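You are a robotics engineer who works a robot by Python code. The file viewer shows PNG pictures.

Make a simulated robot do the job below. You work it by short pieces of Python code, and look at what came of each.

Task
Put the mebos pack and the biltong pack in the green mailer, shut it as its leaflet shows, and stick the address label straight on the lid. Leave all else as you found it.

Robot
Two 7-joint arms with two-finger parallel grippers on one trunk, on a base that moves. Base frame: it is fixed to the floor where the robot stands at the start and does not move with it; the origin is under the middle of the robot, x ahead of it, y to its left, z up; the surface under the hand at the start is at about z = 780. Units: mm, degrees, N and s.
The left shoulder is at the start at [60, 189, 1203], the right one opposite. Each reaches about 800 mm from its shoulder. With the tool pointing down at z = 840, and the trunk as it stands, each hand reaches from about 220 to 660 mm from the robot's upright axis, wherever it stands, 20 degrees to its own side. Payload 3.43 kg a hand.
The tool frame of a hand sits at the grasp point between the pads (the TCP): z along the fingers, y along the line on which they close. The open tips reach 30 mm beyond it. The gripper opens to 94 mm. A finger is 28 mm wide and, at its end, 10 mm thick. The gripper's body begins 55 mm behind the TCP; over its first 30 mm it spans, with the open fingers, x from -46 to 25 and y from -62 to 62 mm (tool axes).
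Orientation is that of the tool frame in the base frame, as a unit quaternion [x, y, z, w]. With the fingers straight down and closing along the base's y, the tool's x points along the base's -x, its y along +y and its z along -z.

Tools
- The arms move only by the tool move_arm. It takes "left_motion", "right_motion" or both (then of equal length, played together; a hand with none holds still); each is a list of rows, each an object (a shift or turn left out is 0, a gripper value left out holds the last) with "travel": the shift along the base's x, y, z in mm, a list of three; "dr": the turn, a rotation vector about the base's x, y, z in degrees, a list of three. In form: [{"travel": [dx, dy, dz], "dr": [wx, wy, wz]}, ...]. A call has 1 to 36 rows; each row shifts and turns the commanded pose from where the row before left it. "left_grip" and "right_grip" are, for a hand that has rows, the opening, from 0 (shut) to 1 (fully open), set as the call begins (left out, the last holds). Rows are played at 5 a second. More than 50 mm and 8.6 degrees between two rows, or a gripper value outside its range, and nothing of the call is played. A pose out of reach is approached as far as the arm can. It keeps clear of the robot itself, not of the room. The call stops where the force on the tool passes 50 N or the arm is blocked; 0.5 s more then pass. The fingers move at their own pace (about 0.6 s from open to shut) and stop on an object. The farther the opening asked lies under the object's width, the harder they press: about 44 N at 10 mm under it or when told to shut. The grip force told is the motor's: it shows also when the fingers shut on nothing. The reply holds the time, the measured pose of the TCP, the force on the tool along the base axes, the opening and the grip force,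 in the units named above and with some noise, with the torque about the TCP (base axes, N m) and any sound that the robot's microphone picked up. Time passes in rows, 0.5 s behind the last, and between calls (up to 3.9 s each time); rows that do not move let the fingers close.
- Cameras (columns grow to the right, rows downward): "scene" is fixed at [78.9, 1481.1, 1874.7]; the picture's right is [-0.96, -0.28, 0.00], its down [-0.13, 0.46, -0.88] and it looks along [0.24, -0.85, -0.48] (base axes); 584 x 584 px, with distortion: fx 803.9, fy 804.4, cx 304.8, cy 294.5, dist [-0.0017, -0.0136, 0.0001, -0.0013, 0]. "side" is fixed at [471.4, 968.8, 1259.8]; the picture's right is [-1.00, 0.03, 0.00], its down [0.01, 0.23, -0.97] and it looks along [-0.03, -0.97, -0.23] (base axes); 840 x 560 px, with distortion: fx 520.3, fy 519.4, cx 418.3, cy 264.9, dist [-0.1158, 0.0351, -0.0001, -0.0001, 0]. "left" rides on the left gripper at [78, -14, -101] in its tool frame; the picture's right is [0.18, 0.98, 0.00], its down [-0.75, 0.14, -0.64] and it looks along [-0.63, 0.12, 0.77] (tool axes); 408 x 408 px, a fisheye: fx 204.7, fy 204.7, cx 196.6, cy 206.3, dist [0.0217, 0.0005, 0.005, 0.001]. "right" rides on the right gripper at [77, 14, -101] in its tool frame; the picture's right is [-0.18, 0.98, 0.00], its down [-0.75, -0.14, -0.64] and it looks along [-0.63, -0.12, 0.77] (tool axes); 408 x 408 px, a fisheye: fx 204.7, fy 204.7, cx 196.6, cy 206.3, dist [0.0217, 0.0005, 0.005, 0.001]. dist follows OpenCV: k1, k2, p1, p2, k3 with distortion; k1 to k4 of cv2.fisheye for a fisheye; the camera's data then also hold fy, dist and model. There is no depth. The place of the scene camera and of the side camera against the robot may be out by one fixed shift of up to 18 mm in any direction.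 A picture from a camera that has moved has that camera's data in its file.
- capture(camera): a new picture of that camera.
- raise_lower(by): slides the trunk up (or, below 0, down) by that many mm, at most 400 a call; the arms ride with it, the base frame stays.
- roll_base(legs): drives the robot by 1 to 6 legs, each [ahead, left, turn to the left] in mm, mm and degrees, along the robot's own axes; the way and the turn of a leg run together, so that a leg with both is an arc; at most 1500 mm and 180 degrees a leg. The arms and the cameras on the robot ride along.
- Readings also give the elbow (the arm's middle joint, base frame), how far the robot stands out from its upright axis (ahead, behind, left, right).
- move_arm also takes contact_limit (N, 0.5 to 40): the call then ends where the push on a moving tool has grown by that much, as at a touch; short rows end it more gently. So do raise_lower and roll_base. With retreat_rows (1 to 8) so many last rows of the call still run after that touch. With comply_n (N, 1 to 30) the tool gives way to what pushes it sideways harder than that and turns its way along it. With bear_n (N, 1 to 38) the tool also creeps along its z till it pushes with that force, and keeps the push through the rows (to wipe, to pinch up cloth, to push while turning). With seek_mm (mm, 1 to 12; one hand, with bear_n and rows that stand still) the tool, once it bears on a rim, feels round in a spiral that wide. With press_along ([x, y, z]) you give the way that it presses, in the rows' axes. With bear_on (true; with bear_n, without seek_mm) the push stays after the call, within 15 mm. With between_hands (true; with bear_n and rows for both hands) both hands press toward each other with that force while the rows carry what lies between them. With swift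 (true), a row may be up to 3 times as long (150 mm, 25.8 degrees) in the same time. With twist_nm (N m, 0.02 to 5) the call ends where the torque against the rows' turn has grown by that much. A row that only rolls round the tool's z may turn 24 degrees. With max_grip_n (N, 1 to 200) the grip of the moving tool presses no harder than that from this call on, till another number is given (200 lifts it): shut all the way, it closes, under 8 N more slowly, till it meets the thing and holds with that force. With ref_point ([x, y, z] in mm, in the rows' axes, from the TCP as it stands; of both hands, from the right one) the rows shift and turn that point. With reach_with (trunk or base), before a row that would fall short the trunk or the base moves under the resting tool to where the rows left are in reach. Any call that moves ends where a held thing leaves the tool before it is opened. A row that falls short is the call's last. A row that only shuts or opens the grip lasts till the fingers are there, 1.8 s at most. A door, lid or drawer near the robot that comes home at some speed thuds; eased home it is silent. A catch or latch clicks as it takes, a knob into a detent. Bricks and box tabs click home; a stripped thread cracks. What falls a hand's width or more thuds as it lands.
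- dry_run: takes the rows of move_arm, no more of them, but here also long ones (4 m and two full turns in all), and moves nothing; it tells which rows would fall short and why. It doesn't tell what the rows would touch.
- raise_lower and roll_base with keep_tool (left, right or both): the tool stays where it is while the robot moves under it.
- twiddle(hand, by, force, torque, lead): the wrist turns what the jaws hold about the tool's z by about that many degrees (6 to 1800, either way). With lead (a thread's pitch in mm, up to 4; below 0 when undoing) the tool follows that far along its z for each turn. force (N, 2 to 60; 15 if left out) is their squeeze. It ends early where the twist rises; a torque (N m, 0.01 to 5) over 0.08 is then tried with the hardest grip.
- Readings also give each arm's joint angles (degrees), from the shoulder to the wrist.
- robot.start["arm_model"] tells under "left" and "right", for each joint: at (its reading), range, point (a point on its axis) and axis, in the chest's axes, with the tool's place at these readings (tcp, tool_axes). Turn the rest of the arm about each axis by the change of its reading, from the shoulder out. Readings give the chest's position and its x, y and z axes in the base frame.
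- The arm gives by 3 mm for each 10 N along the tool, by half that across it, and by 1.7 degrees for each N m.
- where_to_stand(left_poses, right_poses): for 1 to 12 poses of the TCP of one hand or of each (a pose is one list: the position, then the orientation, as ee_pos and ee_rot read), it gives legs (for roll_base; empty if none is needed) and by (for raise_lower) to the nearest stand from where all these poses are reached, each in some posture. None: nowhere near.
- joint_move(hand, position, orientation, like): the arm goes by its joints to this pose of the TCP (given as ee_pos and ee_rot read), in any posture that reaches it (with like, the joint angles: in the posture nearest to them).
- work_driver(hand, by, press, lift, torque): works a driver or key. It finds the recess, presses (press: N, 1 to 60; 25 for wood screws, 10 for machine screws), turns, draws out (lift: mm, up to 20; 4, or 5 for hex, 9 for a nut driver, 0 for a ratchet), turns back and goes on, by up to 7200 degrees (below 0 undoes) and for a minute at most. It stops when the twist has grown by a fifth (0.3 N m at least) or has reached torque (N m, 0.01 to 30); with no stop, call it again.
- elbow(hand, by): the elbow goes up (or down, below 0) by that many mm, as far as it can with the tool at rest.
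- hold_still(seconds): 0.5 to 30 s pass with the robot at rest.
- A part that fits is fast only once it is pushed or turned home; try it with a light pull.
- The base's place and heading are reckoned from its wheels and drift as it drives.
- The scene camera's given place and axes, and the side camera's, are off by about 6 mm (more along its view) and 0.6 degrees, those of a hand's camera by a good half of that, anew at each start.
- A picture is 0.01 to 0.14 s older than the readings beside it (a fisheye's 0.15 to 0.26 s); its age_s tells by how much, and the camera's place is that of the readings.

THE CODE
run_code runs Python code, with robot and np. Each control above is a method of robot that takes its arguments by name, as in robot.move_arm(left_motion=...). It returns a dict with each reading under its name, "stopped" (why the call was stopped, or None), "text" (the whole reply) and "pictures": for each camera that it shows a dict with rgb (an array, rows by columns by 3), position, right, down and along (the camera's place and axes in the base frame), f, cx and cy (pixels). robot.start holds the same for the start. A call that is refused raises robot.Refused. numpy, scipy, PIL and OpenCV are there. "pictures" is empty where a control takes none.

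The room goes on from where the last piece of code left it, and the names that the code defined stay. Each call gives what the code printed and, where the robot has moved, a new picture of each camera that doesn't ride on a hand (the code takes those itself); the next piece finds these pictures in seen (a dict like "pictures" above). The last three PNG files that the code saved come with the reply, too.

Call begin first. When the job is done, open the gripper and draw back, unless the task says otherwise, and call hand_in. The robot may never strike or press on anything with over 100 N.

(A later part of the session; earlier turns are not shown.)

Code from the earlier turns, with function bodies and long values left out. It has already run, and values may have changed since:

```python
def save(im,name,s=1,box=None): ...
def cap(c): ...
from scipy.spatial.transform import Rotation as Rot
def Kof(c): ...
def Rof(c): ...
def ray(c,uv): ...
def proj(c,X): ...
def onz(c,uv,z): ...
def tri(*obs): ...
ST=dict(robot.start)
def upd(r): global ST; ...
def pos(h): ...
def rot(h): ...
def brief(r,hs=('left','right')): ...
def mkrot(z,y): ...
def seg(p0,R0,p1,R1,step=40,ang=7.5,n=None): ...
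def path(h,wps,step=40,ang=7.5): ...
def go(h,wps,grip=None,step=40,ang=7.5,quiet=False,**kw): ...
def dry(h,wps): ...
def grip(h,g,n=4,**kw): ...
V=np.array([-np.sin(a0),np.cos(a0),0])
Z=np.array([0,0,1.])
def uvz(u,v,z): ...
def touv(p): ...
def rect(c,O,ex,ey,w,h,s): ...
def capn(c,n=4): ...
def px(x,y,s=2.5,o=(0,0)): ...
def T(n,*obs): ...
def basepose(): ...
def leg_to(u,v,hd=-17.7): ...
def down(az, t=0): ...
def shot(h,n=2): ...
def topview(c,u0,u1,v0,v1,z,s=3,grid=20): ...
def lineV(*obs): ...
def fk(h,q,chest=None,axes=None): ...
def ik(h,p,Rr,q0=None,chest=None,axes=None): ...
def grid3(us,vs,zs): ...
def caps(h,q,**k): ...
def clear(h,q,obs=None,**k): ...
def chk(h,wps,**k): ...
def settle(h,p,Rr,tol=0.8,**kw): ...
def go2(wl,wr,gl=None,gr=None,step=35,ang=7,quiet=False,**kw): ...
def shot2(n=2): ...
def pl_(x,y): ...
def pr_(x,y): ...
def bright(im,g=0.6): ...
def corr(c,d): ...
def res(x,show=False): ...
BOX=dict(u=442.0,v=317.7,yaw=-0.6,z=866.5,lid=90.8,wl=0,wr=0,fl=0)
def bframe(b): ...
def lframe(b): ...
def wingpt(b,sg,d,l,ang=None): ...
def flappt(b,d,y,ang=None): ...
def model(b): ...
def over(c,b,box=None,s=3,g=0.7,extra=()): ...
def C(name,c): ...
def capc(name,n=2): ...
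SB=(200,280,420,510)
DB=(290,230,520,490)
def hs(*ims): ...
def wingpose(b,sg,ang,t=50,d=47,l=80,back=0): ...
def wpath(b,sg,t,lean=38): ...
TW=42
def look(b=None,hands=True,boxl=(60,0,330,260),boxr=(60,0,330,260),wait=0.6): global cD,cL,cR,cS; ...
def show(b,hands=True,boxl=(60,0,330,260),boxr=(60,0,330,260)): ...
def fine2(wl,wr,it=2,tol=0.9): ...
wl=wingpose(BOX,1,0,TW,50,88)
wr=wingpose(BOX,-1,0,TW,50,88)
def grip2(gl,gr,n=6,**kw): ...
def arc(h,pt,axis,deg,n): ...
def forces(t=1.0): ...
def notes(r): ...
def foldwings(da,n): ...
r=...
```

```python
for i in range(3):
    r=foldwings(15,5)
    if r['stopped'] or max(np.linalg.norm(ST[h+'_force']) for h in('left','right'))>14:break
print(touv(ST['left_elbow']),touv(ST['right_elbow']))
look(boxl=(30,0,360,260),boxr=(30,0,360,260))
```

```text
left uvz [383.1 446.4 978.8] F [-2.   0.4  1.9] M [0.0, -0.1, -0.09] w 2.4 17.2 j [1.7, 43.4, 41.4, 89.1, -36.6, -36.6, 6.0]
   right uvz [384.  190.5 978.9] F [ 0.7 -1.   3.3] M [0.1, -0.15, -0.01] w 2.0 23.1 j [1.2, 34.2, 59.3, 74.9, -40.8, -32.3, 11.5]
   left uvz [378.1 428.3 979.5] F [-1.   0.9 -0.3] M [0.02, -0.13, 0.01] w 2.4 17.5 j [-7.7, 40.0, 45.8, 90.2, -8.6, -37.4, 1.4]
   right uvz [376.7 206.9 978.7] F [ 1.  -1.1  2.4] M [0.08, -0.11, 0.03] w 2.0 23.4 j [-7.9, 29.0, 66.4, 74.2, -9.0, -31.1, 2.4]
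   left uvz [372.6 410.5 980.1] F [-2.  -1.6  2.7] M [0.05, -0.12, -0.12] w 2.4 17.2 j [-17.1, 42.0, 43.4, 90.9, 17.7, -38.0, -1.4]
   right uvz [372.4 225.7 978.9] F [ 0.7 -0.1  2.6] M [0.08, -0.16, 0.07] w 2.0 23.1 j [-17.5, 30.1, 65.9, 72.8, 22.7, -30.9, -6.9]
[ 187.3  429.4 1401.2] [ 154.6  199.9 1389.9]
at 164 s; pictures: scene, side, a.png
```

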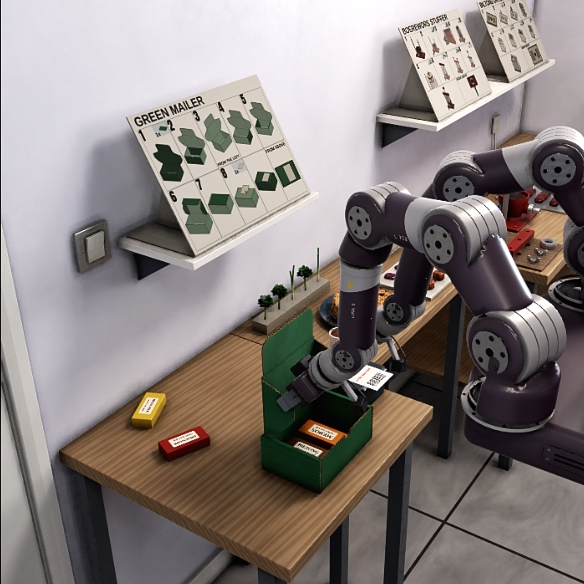

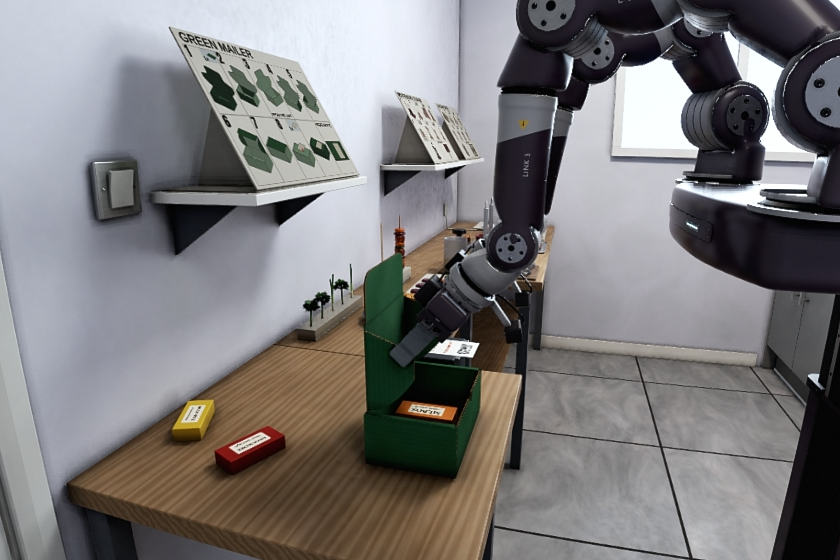

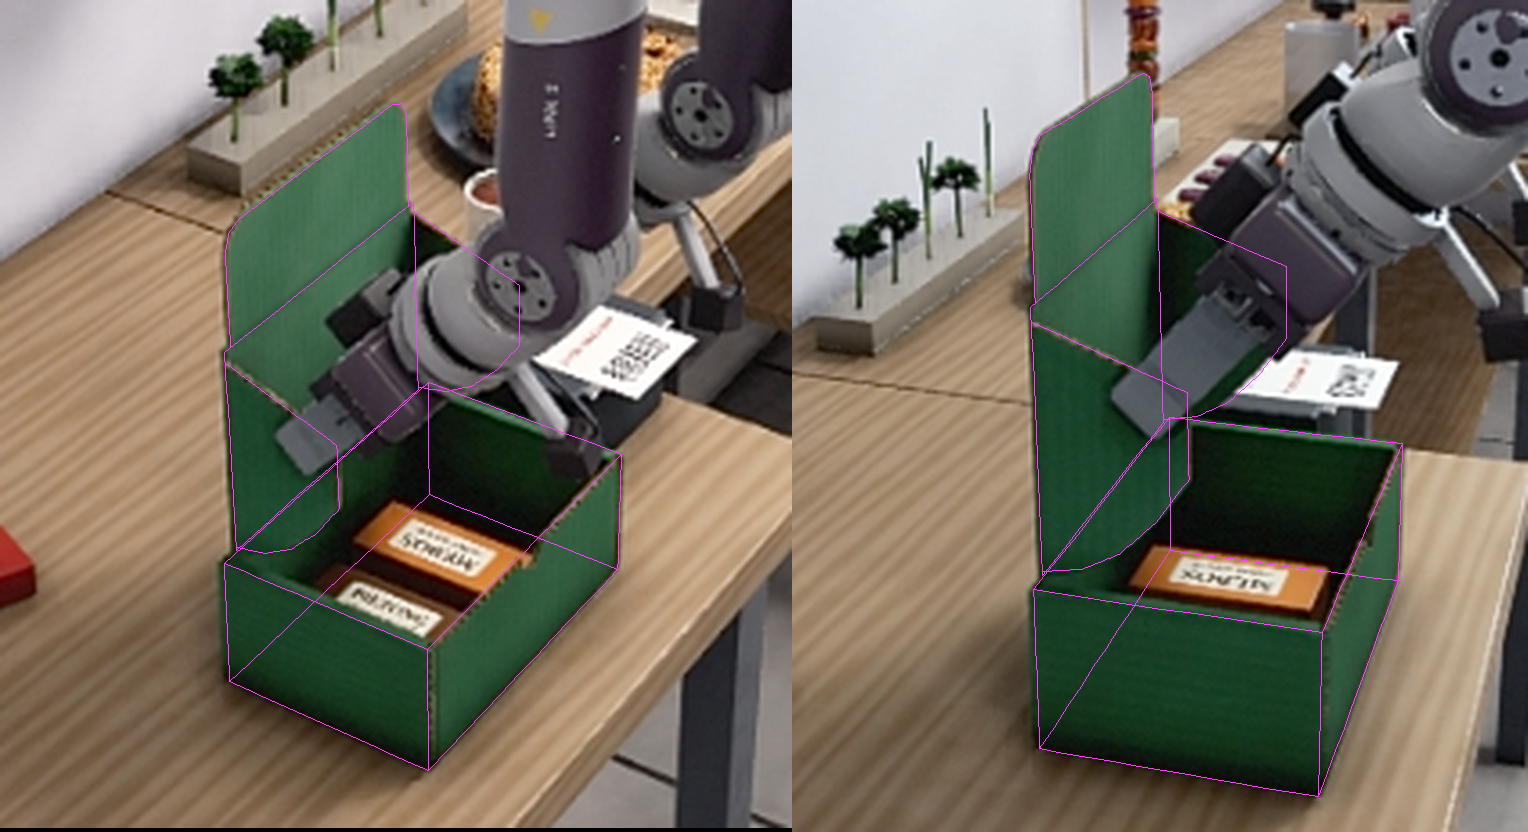

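```python
r=grip('left',0.95,n=8)
look(boxl=(50,0,340,260),boxr=(50,0,340,260),wait=1.5)
ex=[[wingpt(BOX,1,72,57,a),wingpt(BOX,1,72,98.5,a)] for a in (50,60,70,80)]
save(hs(over(cL,BOX,(50,0,340,260),3.2,extra=ex),over(cR,BOX,(110,0,400,260),3.2,extra=ex)),'b.png')
```

```text
stopped=None t=166.0
 left p=[481.0, 277.4, 978.4] z=[0.63, -0.2, -0.75] y=[0.31, 0.95, -0.0] F=[-0.6, 0.8, 0.3] M=[-0.01, 0.02, -0.03] w=89.1 g=0.0 j=[-17.3, 42.2, 43.3, 90.8, 18.5, -37.9, -1.5]
 # left joints allow a turn about the tool's z of: [170.0, -180.0]
at 168 s; pictures: scene, side, a.png, b.png
```

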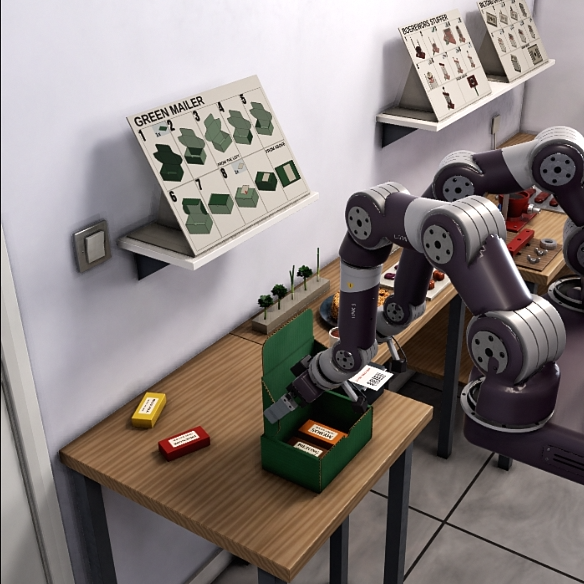

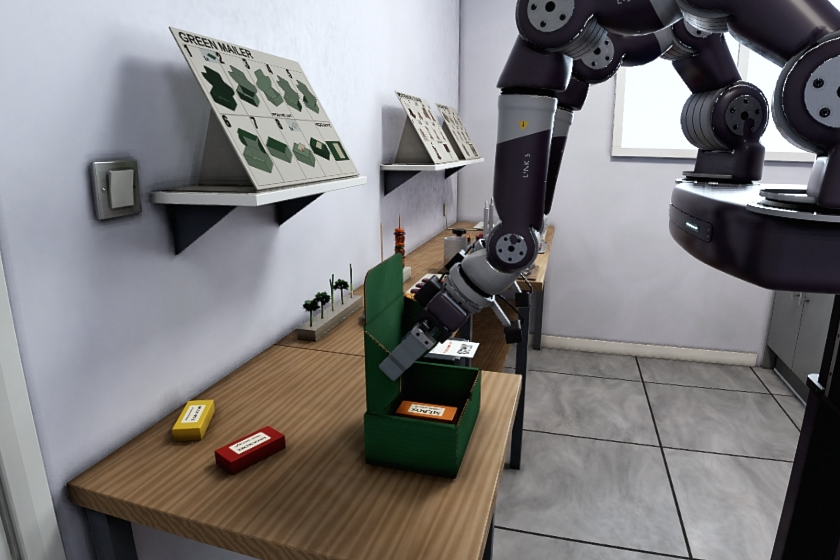

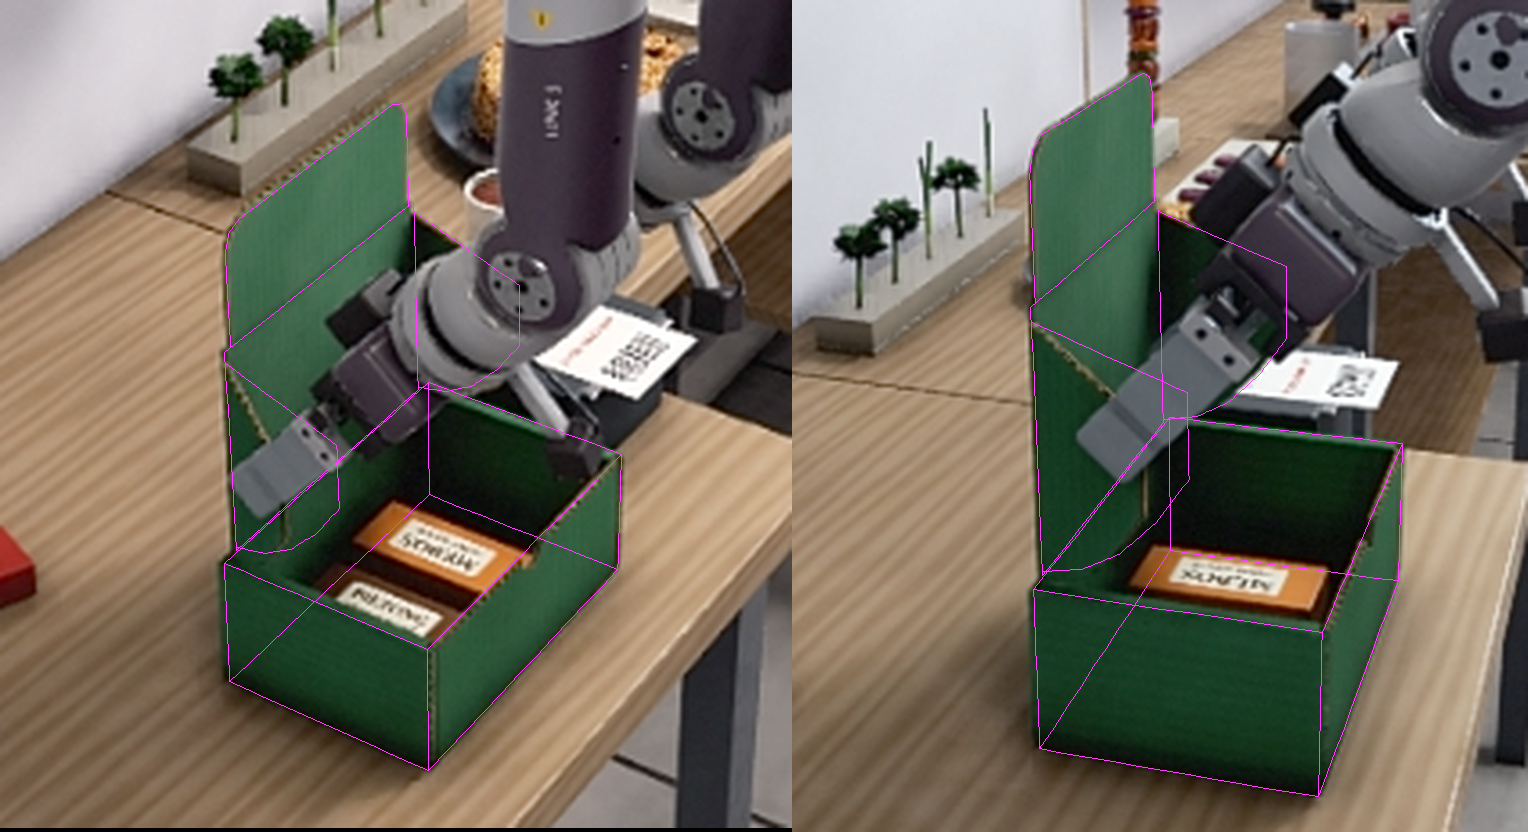

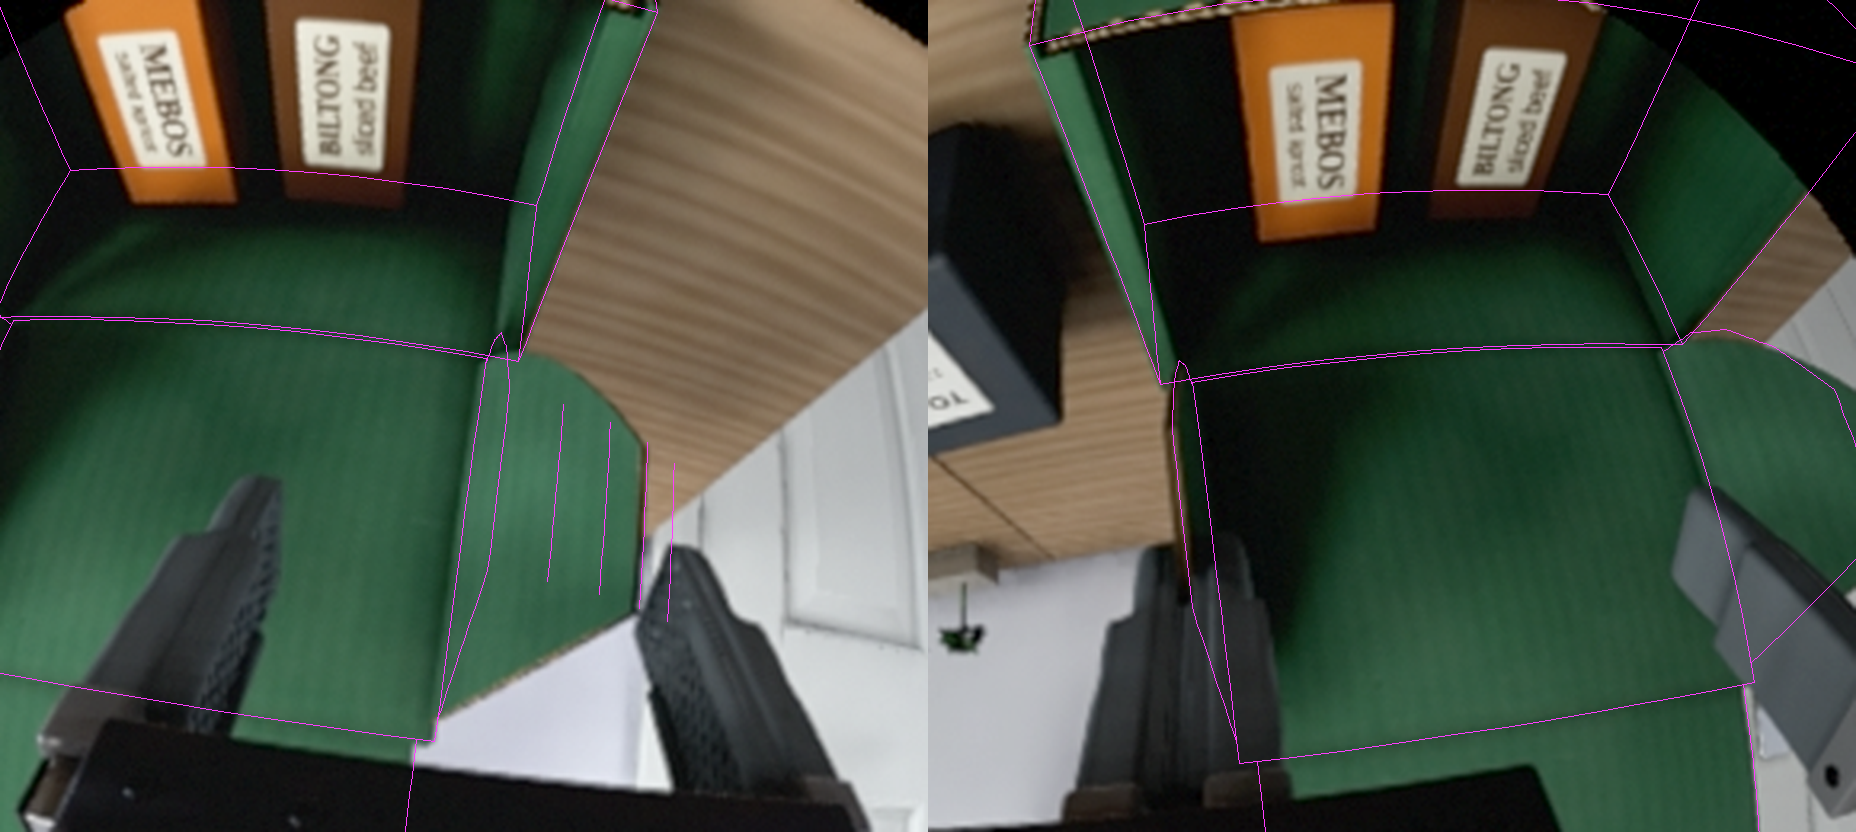

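```python
r=grip('left',0.12,n=10);r=grip('left',0,n=8,max_grip_n=14)
forces()
def lean(da,n,hands=('left','right')):
    O,eu,ev=bframe(BOX);ax=np.cross(Z,-eu)
    r=upd(robot.move_arm(**{h+'_motion':arc(h,O,ax,da,n) for h in hands}));notes(r);BOX['lid']-=da;forces();return r
r=foldwings(1.5,2)
for i in range(2):
    r=lean(10,5)
    if r['stopped'] or max(np.linalg.norm(ST[h+'_force']) for h in('left','right'))>14:break
look(boxl=(50,0,340,260),boxr=(50,0,340,260))
```

```text
stopped=None t=174.9
 left p=[480.8, 277.5, 978.4] z=[0.62, -0.21, -0.75] y=[0.31, 0.95, -0.0] F=[0.5, 0.9, -0.5] M=[-0.04, 0.0, 0.02] w=10.8 g=0.2 j=[-17.3, 42.1, 43.3, 90.8, 18.3, -37.6, -1.8]
 # left joints allow a turn about the tool's z of: [170.0, -180.0]
stopped=None t=177.1
 left p=[481.1, 277.4, 978.5] z=[0.62, -0.21, -0.75] y=[0.32, 0.95, 0.0] F=[-0.8, 0.5, 0.6] M=[-0.03, -0.03, -0.09] w=1.9 g=22.4 j=[-17.2, 42.0, 43.3, 90.8, 18.1, -37.4, -1.8]
 # left joints allow a turn about the tool's z of: [170.0, -180.0]
   left uvz [374.  410.6 978.5] F [-0.8 -0.1 -0.2] M [-0.04, -0.02, -0.1] w 1.9 22.9 j [-17.2, 42.0, 43.3, 90.8, 18.1, -37.4, -1.8]
   right uvz [372.4 225.7 978.8] F [-0.3 -0.6  3.6] M [0.02, -0.14, 0.02] w 2.0 22.8 j [-17.5, 30.0, 66.0, 72.9, 22.6, -30.9, -6.8]
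   left uvz [374.1 409.  979.4] F [ 0.9 -1.2 -0.2] M [0.01, -0.01, -0.07] w 1.9 22.7 j [-18.1, 42.3, 42.8, 90.7, 21.0, -37.1, -2.3]
   right uvz [373.1 226.6 979.8] F [-0.1  0.1  0.3] M [0.06, 0.02, 0.08] w 2.0 22.5 j [-18.5, 30.4, 65.3, 73.1, 25.8, -31.0, -7.6]
   left uvz [356.9 409.4 966.6] F [-0.5 -0.7  0.3] M [-0.01, 0.13, -0.12] w 1.9 22.9 j [-20.6, 45.5, 49.5, 89.5, 20.2, -55.2, 2.2]
   right uvz [354.5 226.7 965.9] F [1.3 0.3 1.7] M [-0.01, -0.06, 0.06] w 2.0 23.3 j [-21.2, 32.8, 72.5, 71.1, 23.5, -47.8, -1.8]
   left uvz [339.8 408.9 947.9] F [ 1.5 -0.7 -0.2] M [0.04, 0.01, -0.09] w 1.9 22.9 j [-23.8, 52.9, 54.6, 83.8, 22.6, -71.4, 5.5]
   right uvz [338.3 226.4 947.1] F [-0.3  1.3  3. ] M [-0.06, -0.11, 0.18] w 2.0 23.0 j [-24.0, 40.8, 77.3, 64.7, 24.4, -63.6, 1.5]
at 185 s; pictures: scene, side, a.png, b.png
```

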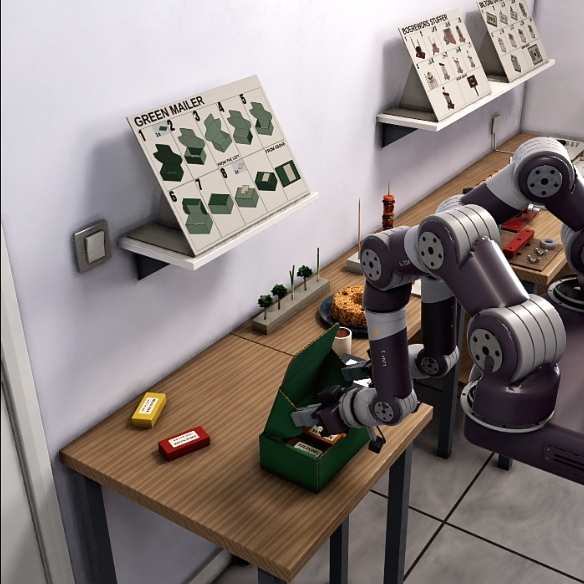

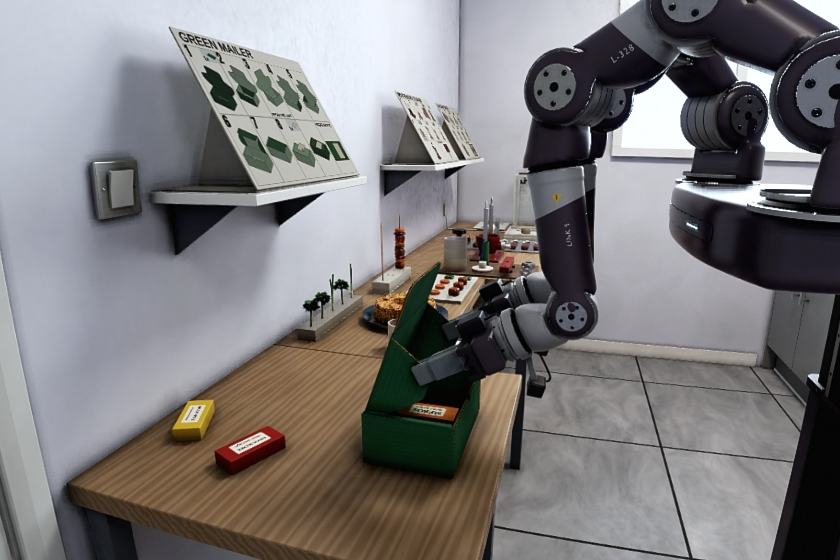

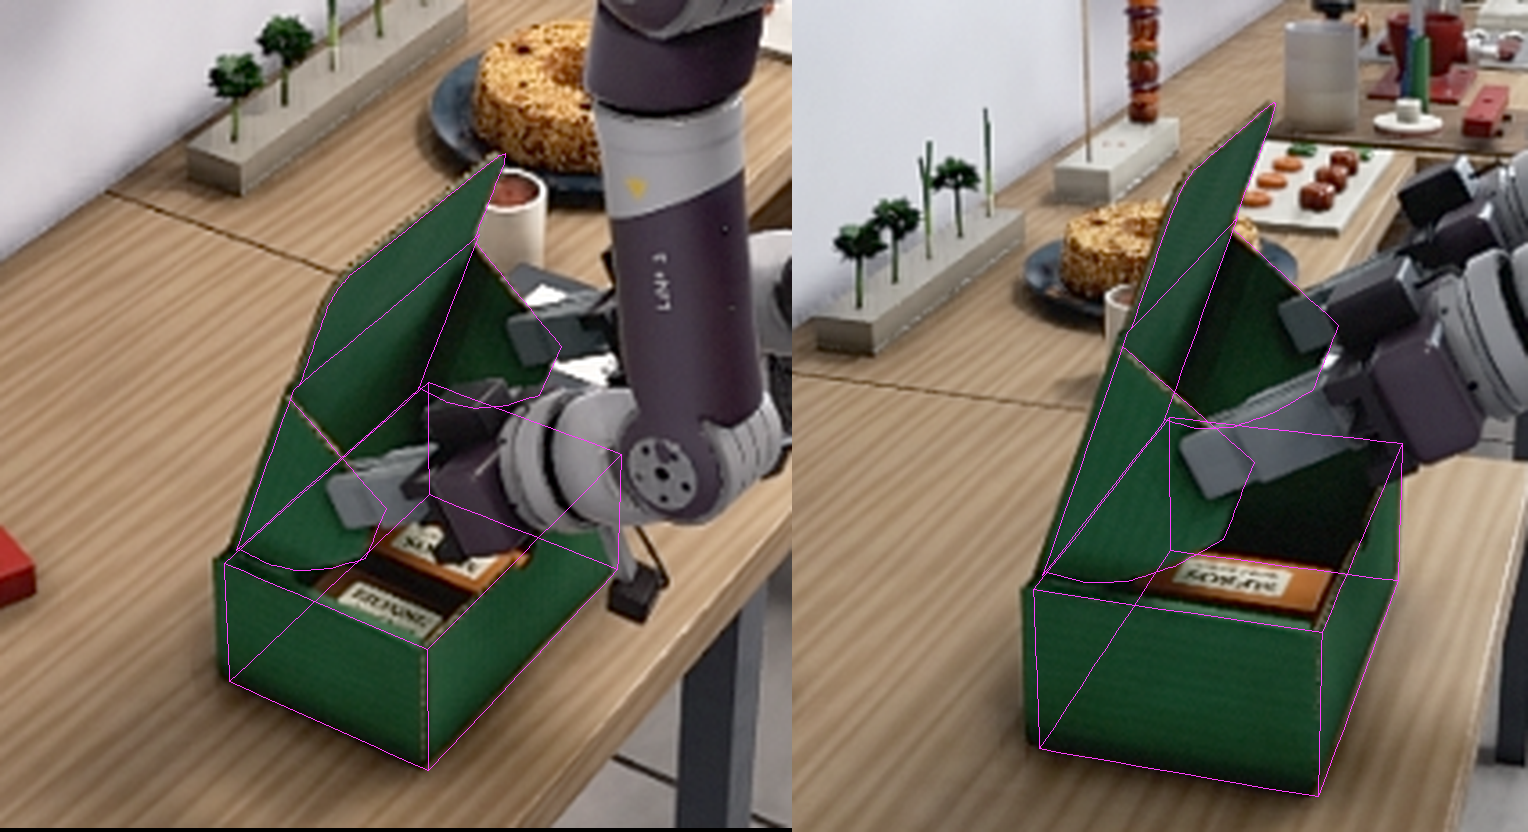

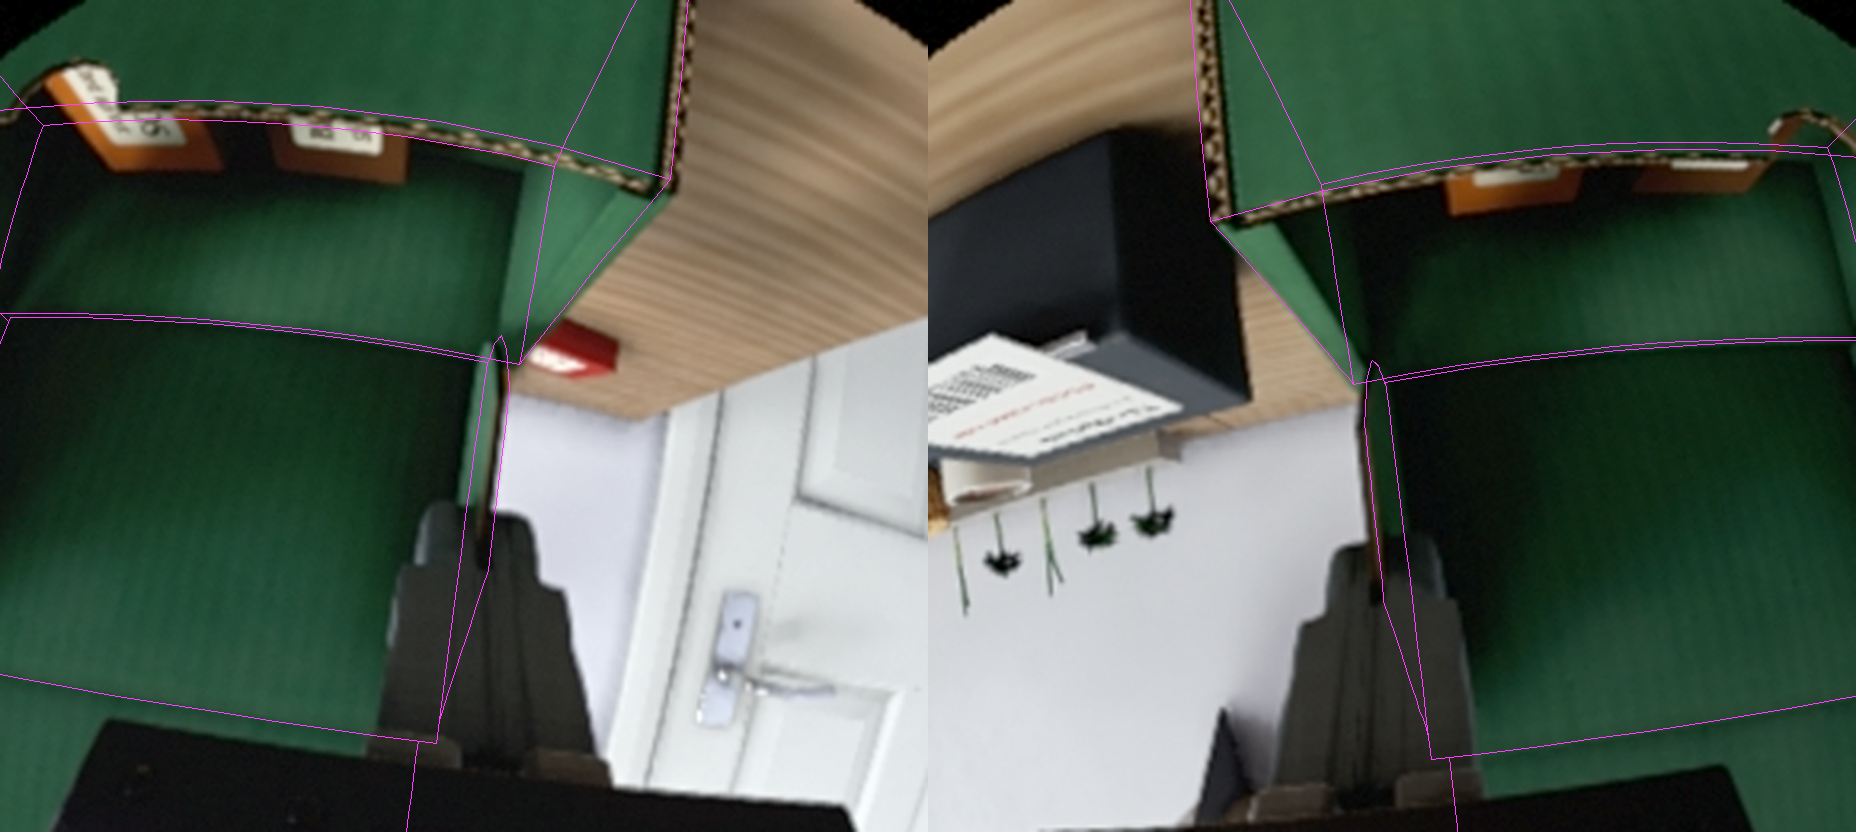

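```python
def regrip(h,deg):
    r=upd(robot.move_arm(**{h+'_motion':[{'travel':[0,0,0]}]*3,h+'_grip':0.085}))
    O,eu,ev=bframe(BOX);ax=np.cross(Z,-eu)
    tip=pos(h)+rot(h).apply([0,0,22])
    r=upd(robot.move_arm(**{h+'_motion':arc(h,tip,ax,-deg,9)+[{'travel':[0,0,0]}]}));notes(r)
    r=upd(robot.move_arm(**{h+'_motion':[{'travel':[0,0,0]}]*7,h+'_grip':0},max_grip_n=20));notes(r)
    forces()
regrip('left',26);regrip('right',26)
look(boxl=(50,0,340,260),boxr=(50,0,340,260))
```

```text
left uvz [344.8 409.  956.2] F [-0.  -1.3  0.2] M [0.02, 0.14, -0.08] w 2.2 23.2 j [-18.7, 43.3, 43.6, 91.5, 20.6, -33.6, -1.0]
   right uvz [339.7 226.5 947.3] F [-0.4  0.9  2.6] M [0.01, -0.09, 0.09] w 2.0 23.6 j [-24.0, 40.9, 77.5, 64.6, 24.2, -64.0, 1.6]
   left uvz [344.8 409.  956.5] F [0.9 0.3 0.6] M [-0.04, 0.26, -0.01] w 2.2 23.6 j [-18.7, 43.2, 43.8, 91.6, 20.5, -33.8, -0.8]
   right uvz [344.5 227.2 954.1] F [ 0.2 -0.6  0.1] M [0.1, -0.17, -0.01] w 2.0 22.8 j [-18.9, 32.1, 65.2, 74.2, 25.7, -27.4, -6.7]
at 199 s; pictures: scene, side, a.png, b.png
```

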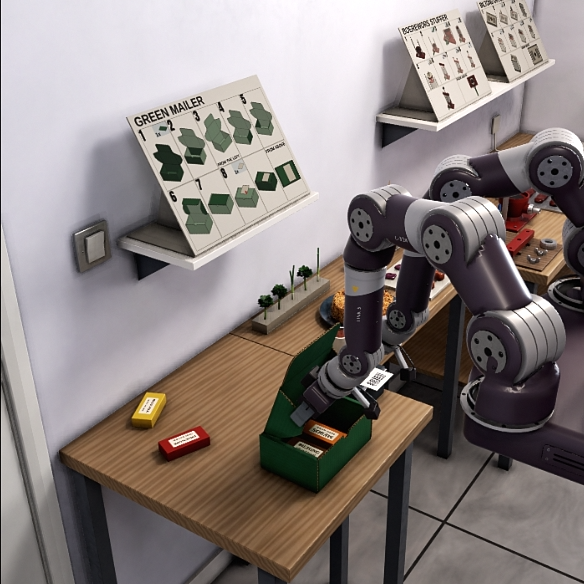

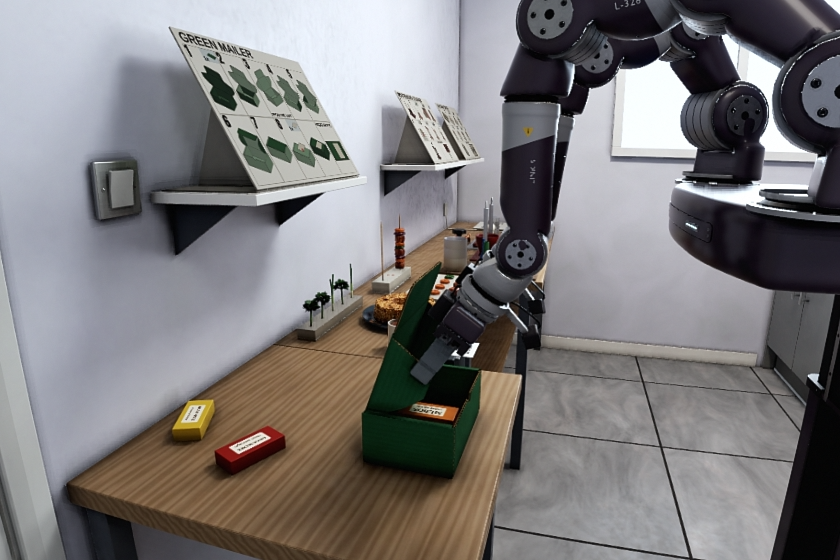

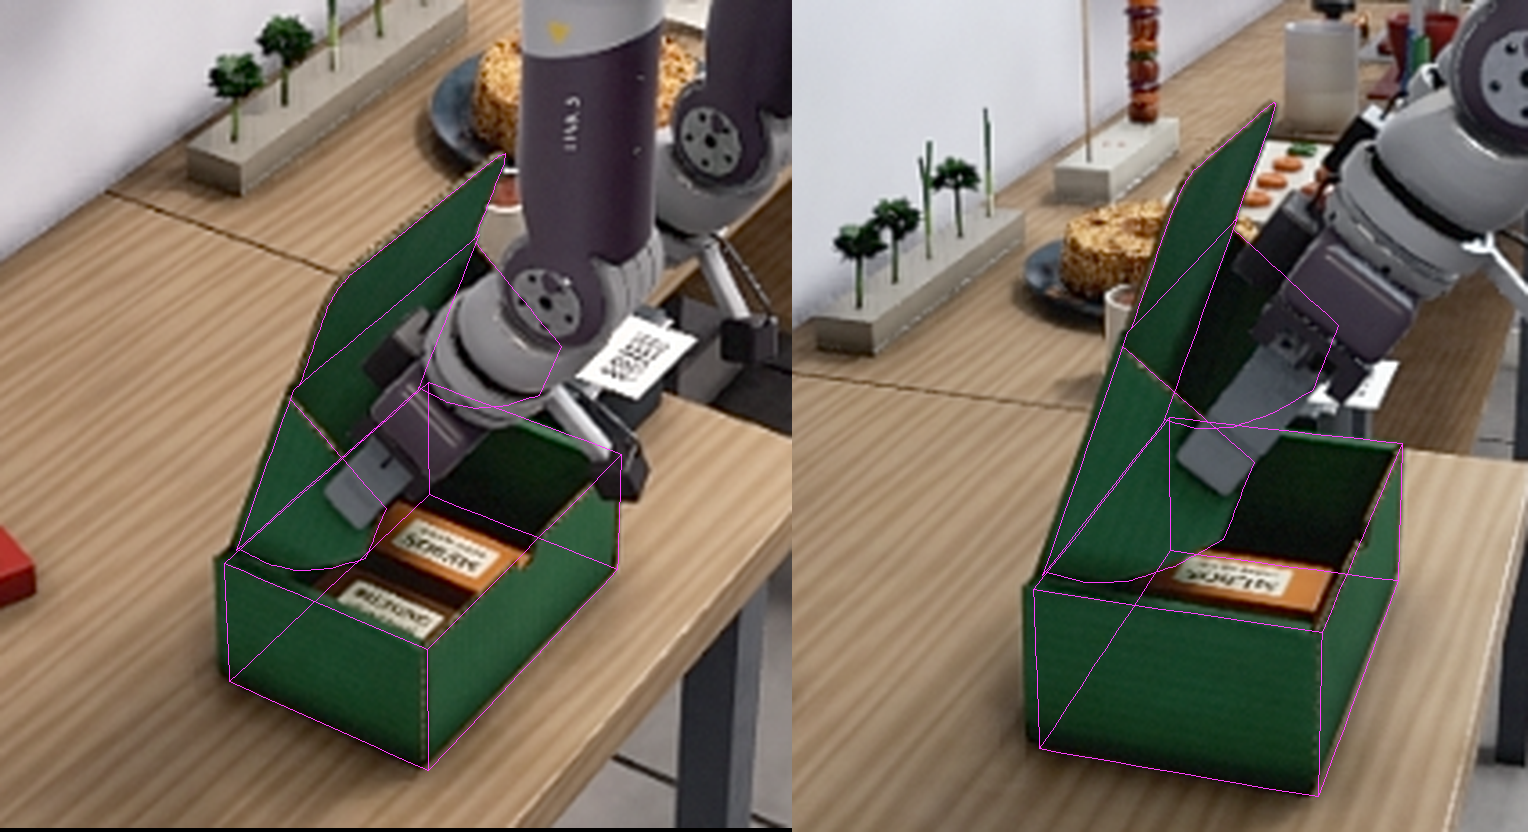

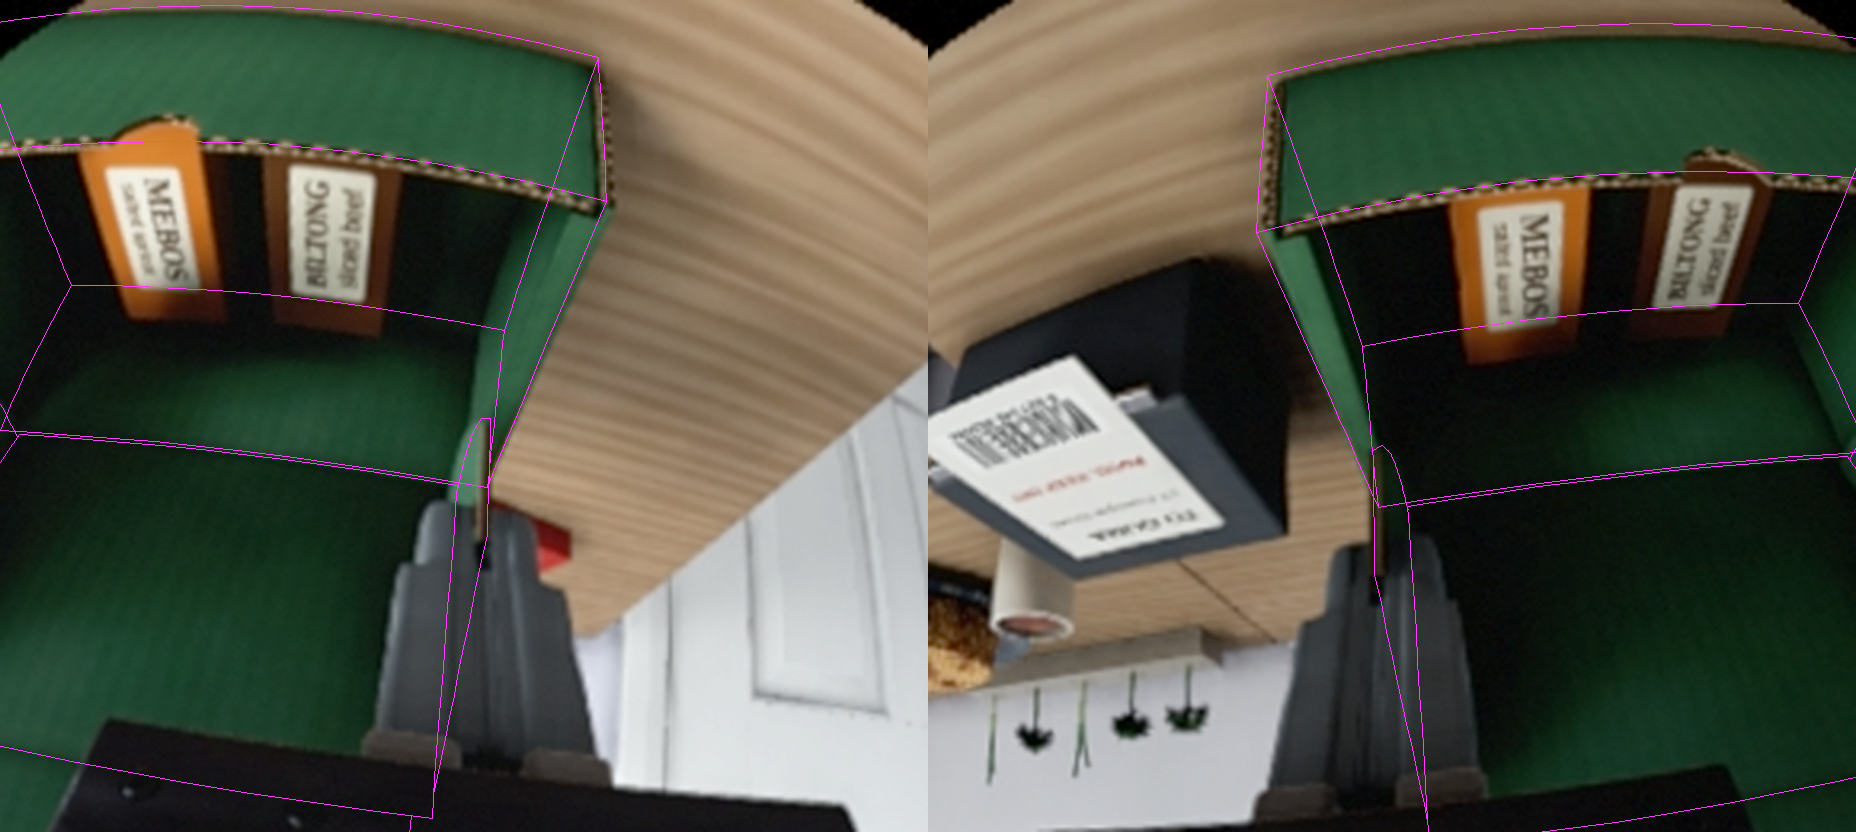

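```python
BOX.update(u=444.3,v=318.3)
dn=[{'travel':[0,0,-1.0]}]
upd(robot.move_arm(left_motion=dn,right_motion=dn))
for i in range(3):
    r=lean(8.6,4)
    if r['stopped'] or max(np.linalg.norm(ST[h+'_force']) for h in('left','right'))>12:break
print(BOX)
look(boxl=(50,0,340,260),boxr=(50,0,340,260))
```

```text
left uvz [334.4 409.5 939.4] F [-0.9  0.6  0.1] M [-0.06, -0.11, -0.13] w 2.2 23.4 j [-21.0, 47.2, 49.3, 89.3, 20.0, -49.1, 2.9]
   right uvz [334.3 227.7 937. ] F [2.8 0.2 3.1] M [-0.03, -0.01, 0.04] w 2.0 22.5 j [-21.2, 35.5, 71.3, 71.2, 23.2, -42.0, -1.2]
   left uvz [323.9 410.2 922.2] F [-0.  -1.2 -0.4] M [-0.04, -0.07, -0.12] w 2.2 23.5 j [-23.3, 53.6, 53.6, 84.3, 20.9, -63.1, 5.8]
   right uvz [323.7 227.4 920.6] F [1.9 1.  2.3] M [-0.07, -0.13, 0.08] w 2.0 23.5 j [-23.9, 42.3, 75.3, 65.7, 24.1, -55.5, 1.5]
   left uvz [315.  408.7 903.4] F [-0.7 -0.8 -0.2] M [0.0, -0.01, -0.16] w 2.2 23.3 j [-25.9, 62.1, 56.0, 77.0, 23.9, -74.7, 7.6]
   right uvz [316.9 227.8 903.4] F [1.6 1.2 3.1] M [-0.08, -0.19, 0.11] w 2.0 23.3 j [-26.4, 52.1, 76.9, 57.7, 25.9, -67.0, 3.5]
{'u': 444.3, 'v': 318.3, 'yaw': -0.3, 'z': 866.5, 'lid': 44.99999999999999, 'wl': 91.5, 'wr': 91.5, 'fl': 0}
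at 207 s; pictures: scene, side, a.png, b.png
```

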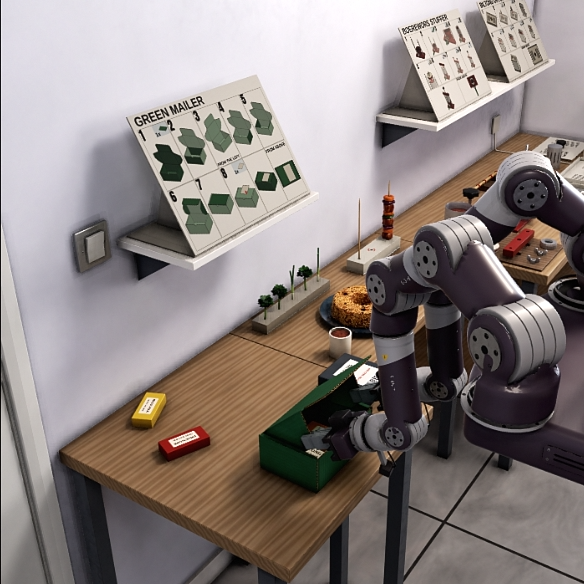

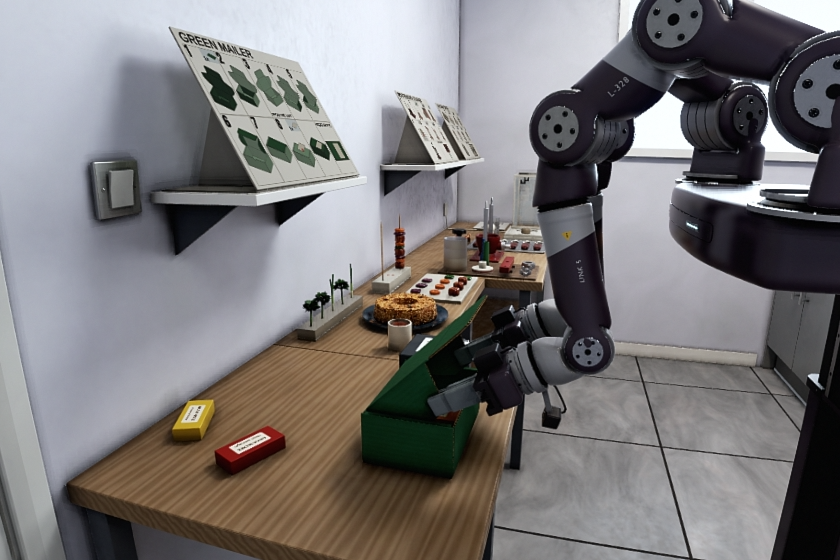

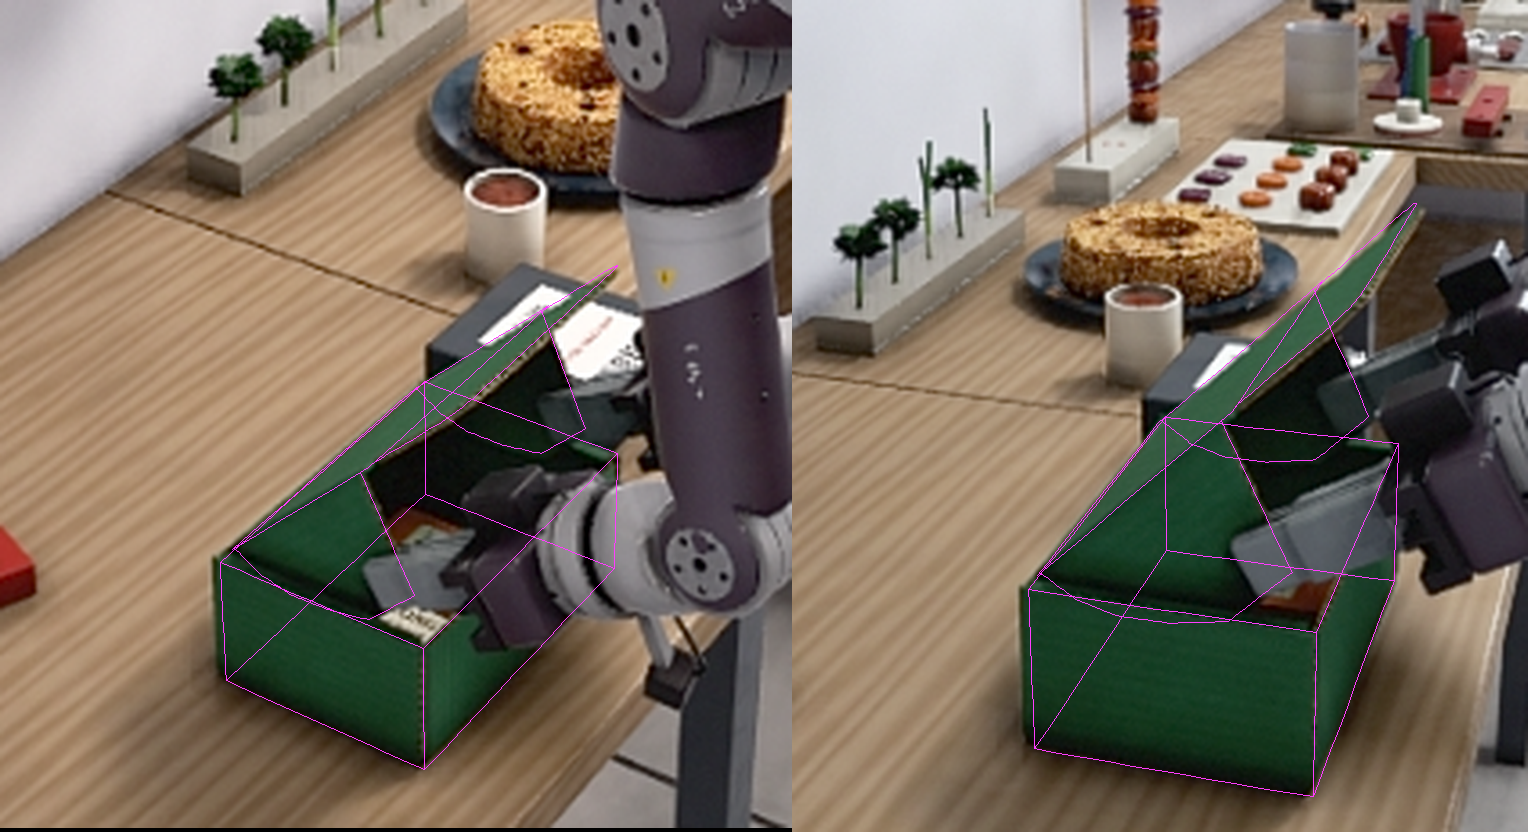

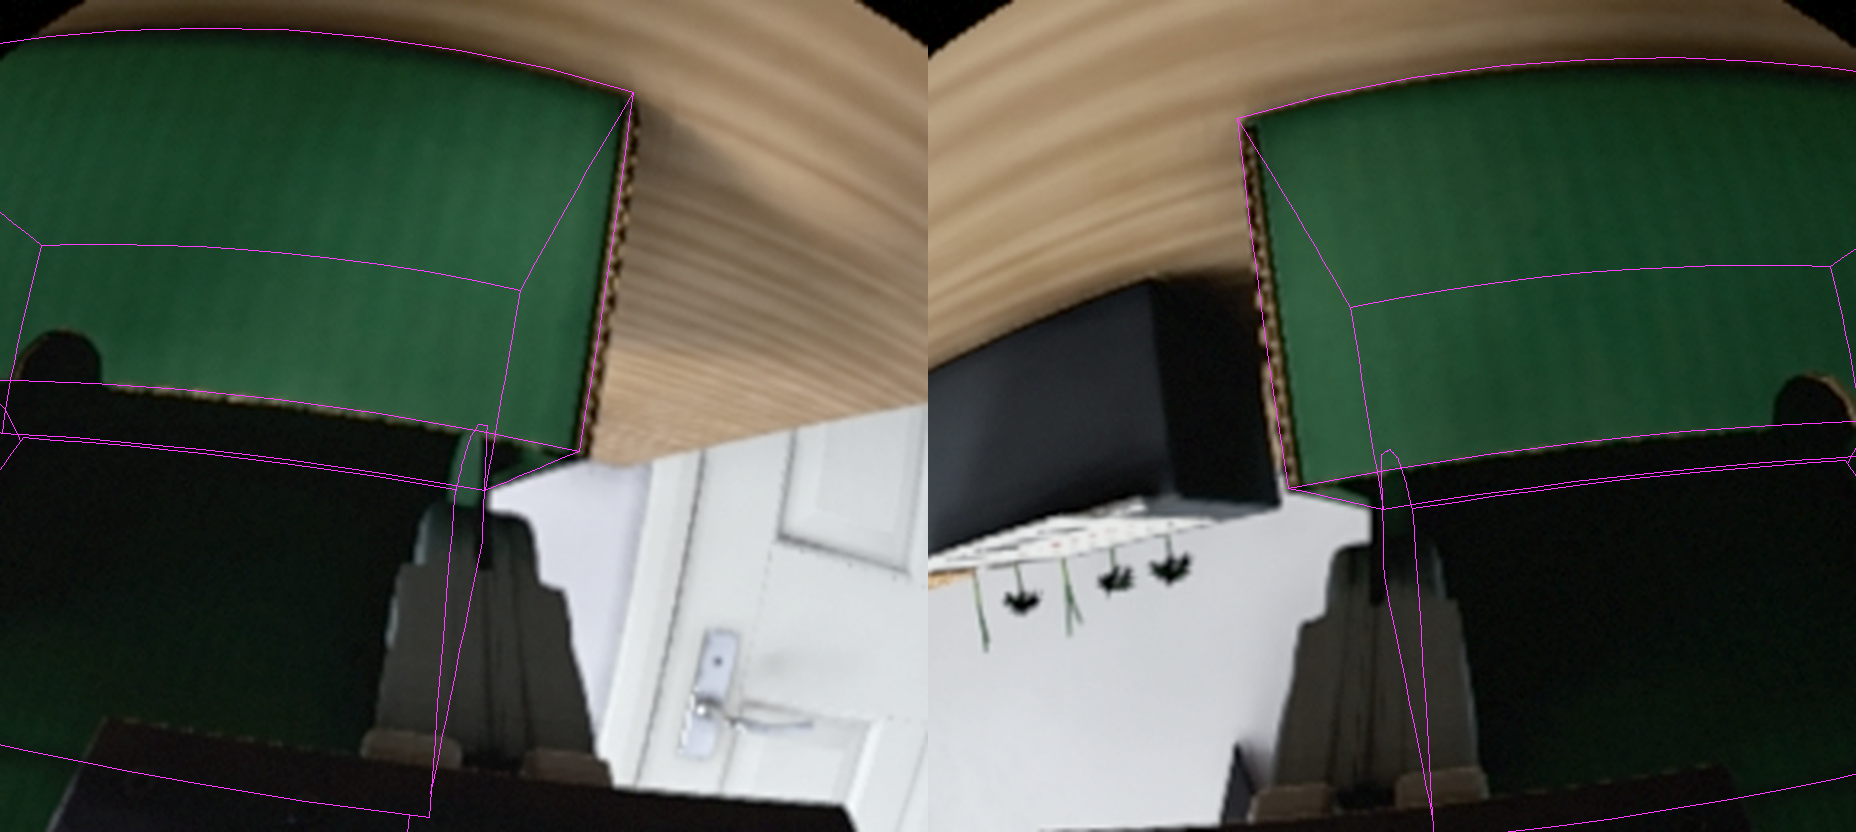

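```python
BOX.update(u=445,v=318.5,lid=44.3,wl=89,wr=89)
def flappose(b,sg,ang,d=54,ov=12,back=0):
    O,el,ev,en=lframe(b);a=np.radians(ang);f=el*np.cos(a)+en*np.sin(a);z=-sg*ev;x=-f
    return flappt(b,d,sg*(87-ov),ang)-z*(30+back),mkrot(z,np.cross(z,x))
r=grip('left',0.2,n=4)
p0=pos('left');zt=rot('left').apply([0,0,1])
fp=flappose(BOX,1,0,back=40)
wps=[(p0-zt*32,None),(p0-zt*32+110*V+25*Z,None),(uvz(290,520,970),down(-50,75)),fp]
dry('left',wps+[flappose(BOX,1,a) for a in (0,30,60,95)])
r=go('left',wps[:2],step=15)
look(hands=False)
```

```text
stopped=None t=208.3
 left p=[426.0, 295.3, 903.6] z=[0.83, -0.26, -0.49] y=[0.29, 0.96, -0.01] F=[0.2, 0.3, -0.4] M=[0.0, 0.01, 0.01] w=18.8 g=0.0 j=[-25.7, 62.1, 55.9, 77.0, 23.8, -74.5, 7.6]
 # left joints allow a turn about the tool's z of: [180.0, -170.0]
every row is in reach
stopped=None t=211.7
 left p=[433.7, 407.1, 945.0] z=[0.83, -0.26, -0.49] y=[0.29, 0.96, -0.01] F=[0.1, 0.7, -0.3] M=[0.03, 0.01, 0.02] w=18.8 g=0.1 j=[3.4, 51.3, 63.3, 89.0, -2.4, -84.4, -0.4]
 # left joints allow a turn about the tool's z of: [170.0, -170.0]
at 212 s; pictures: scene, side, a.png
```

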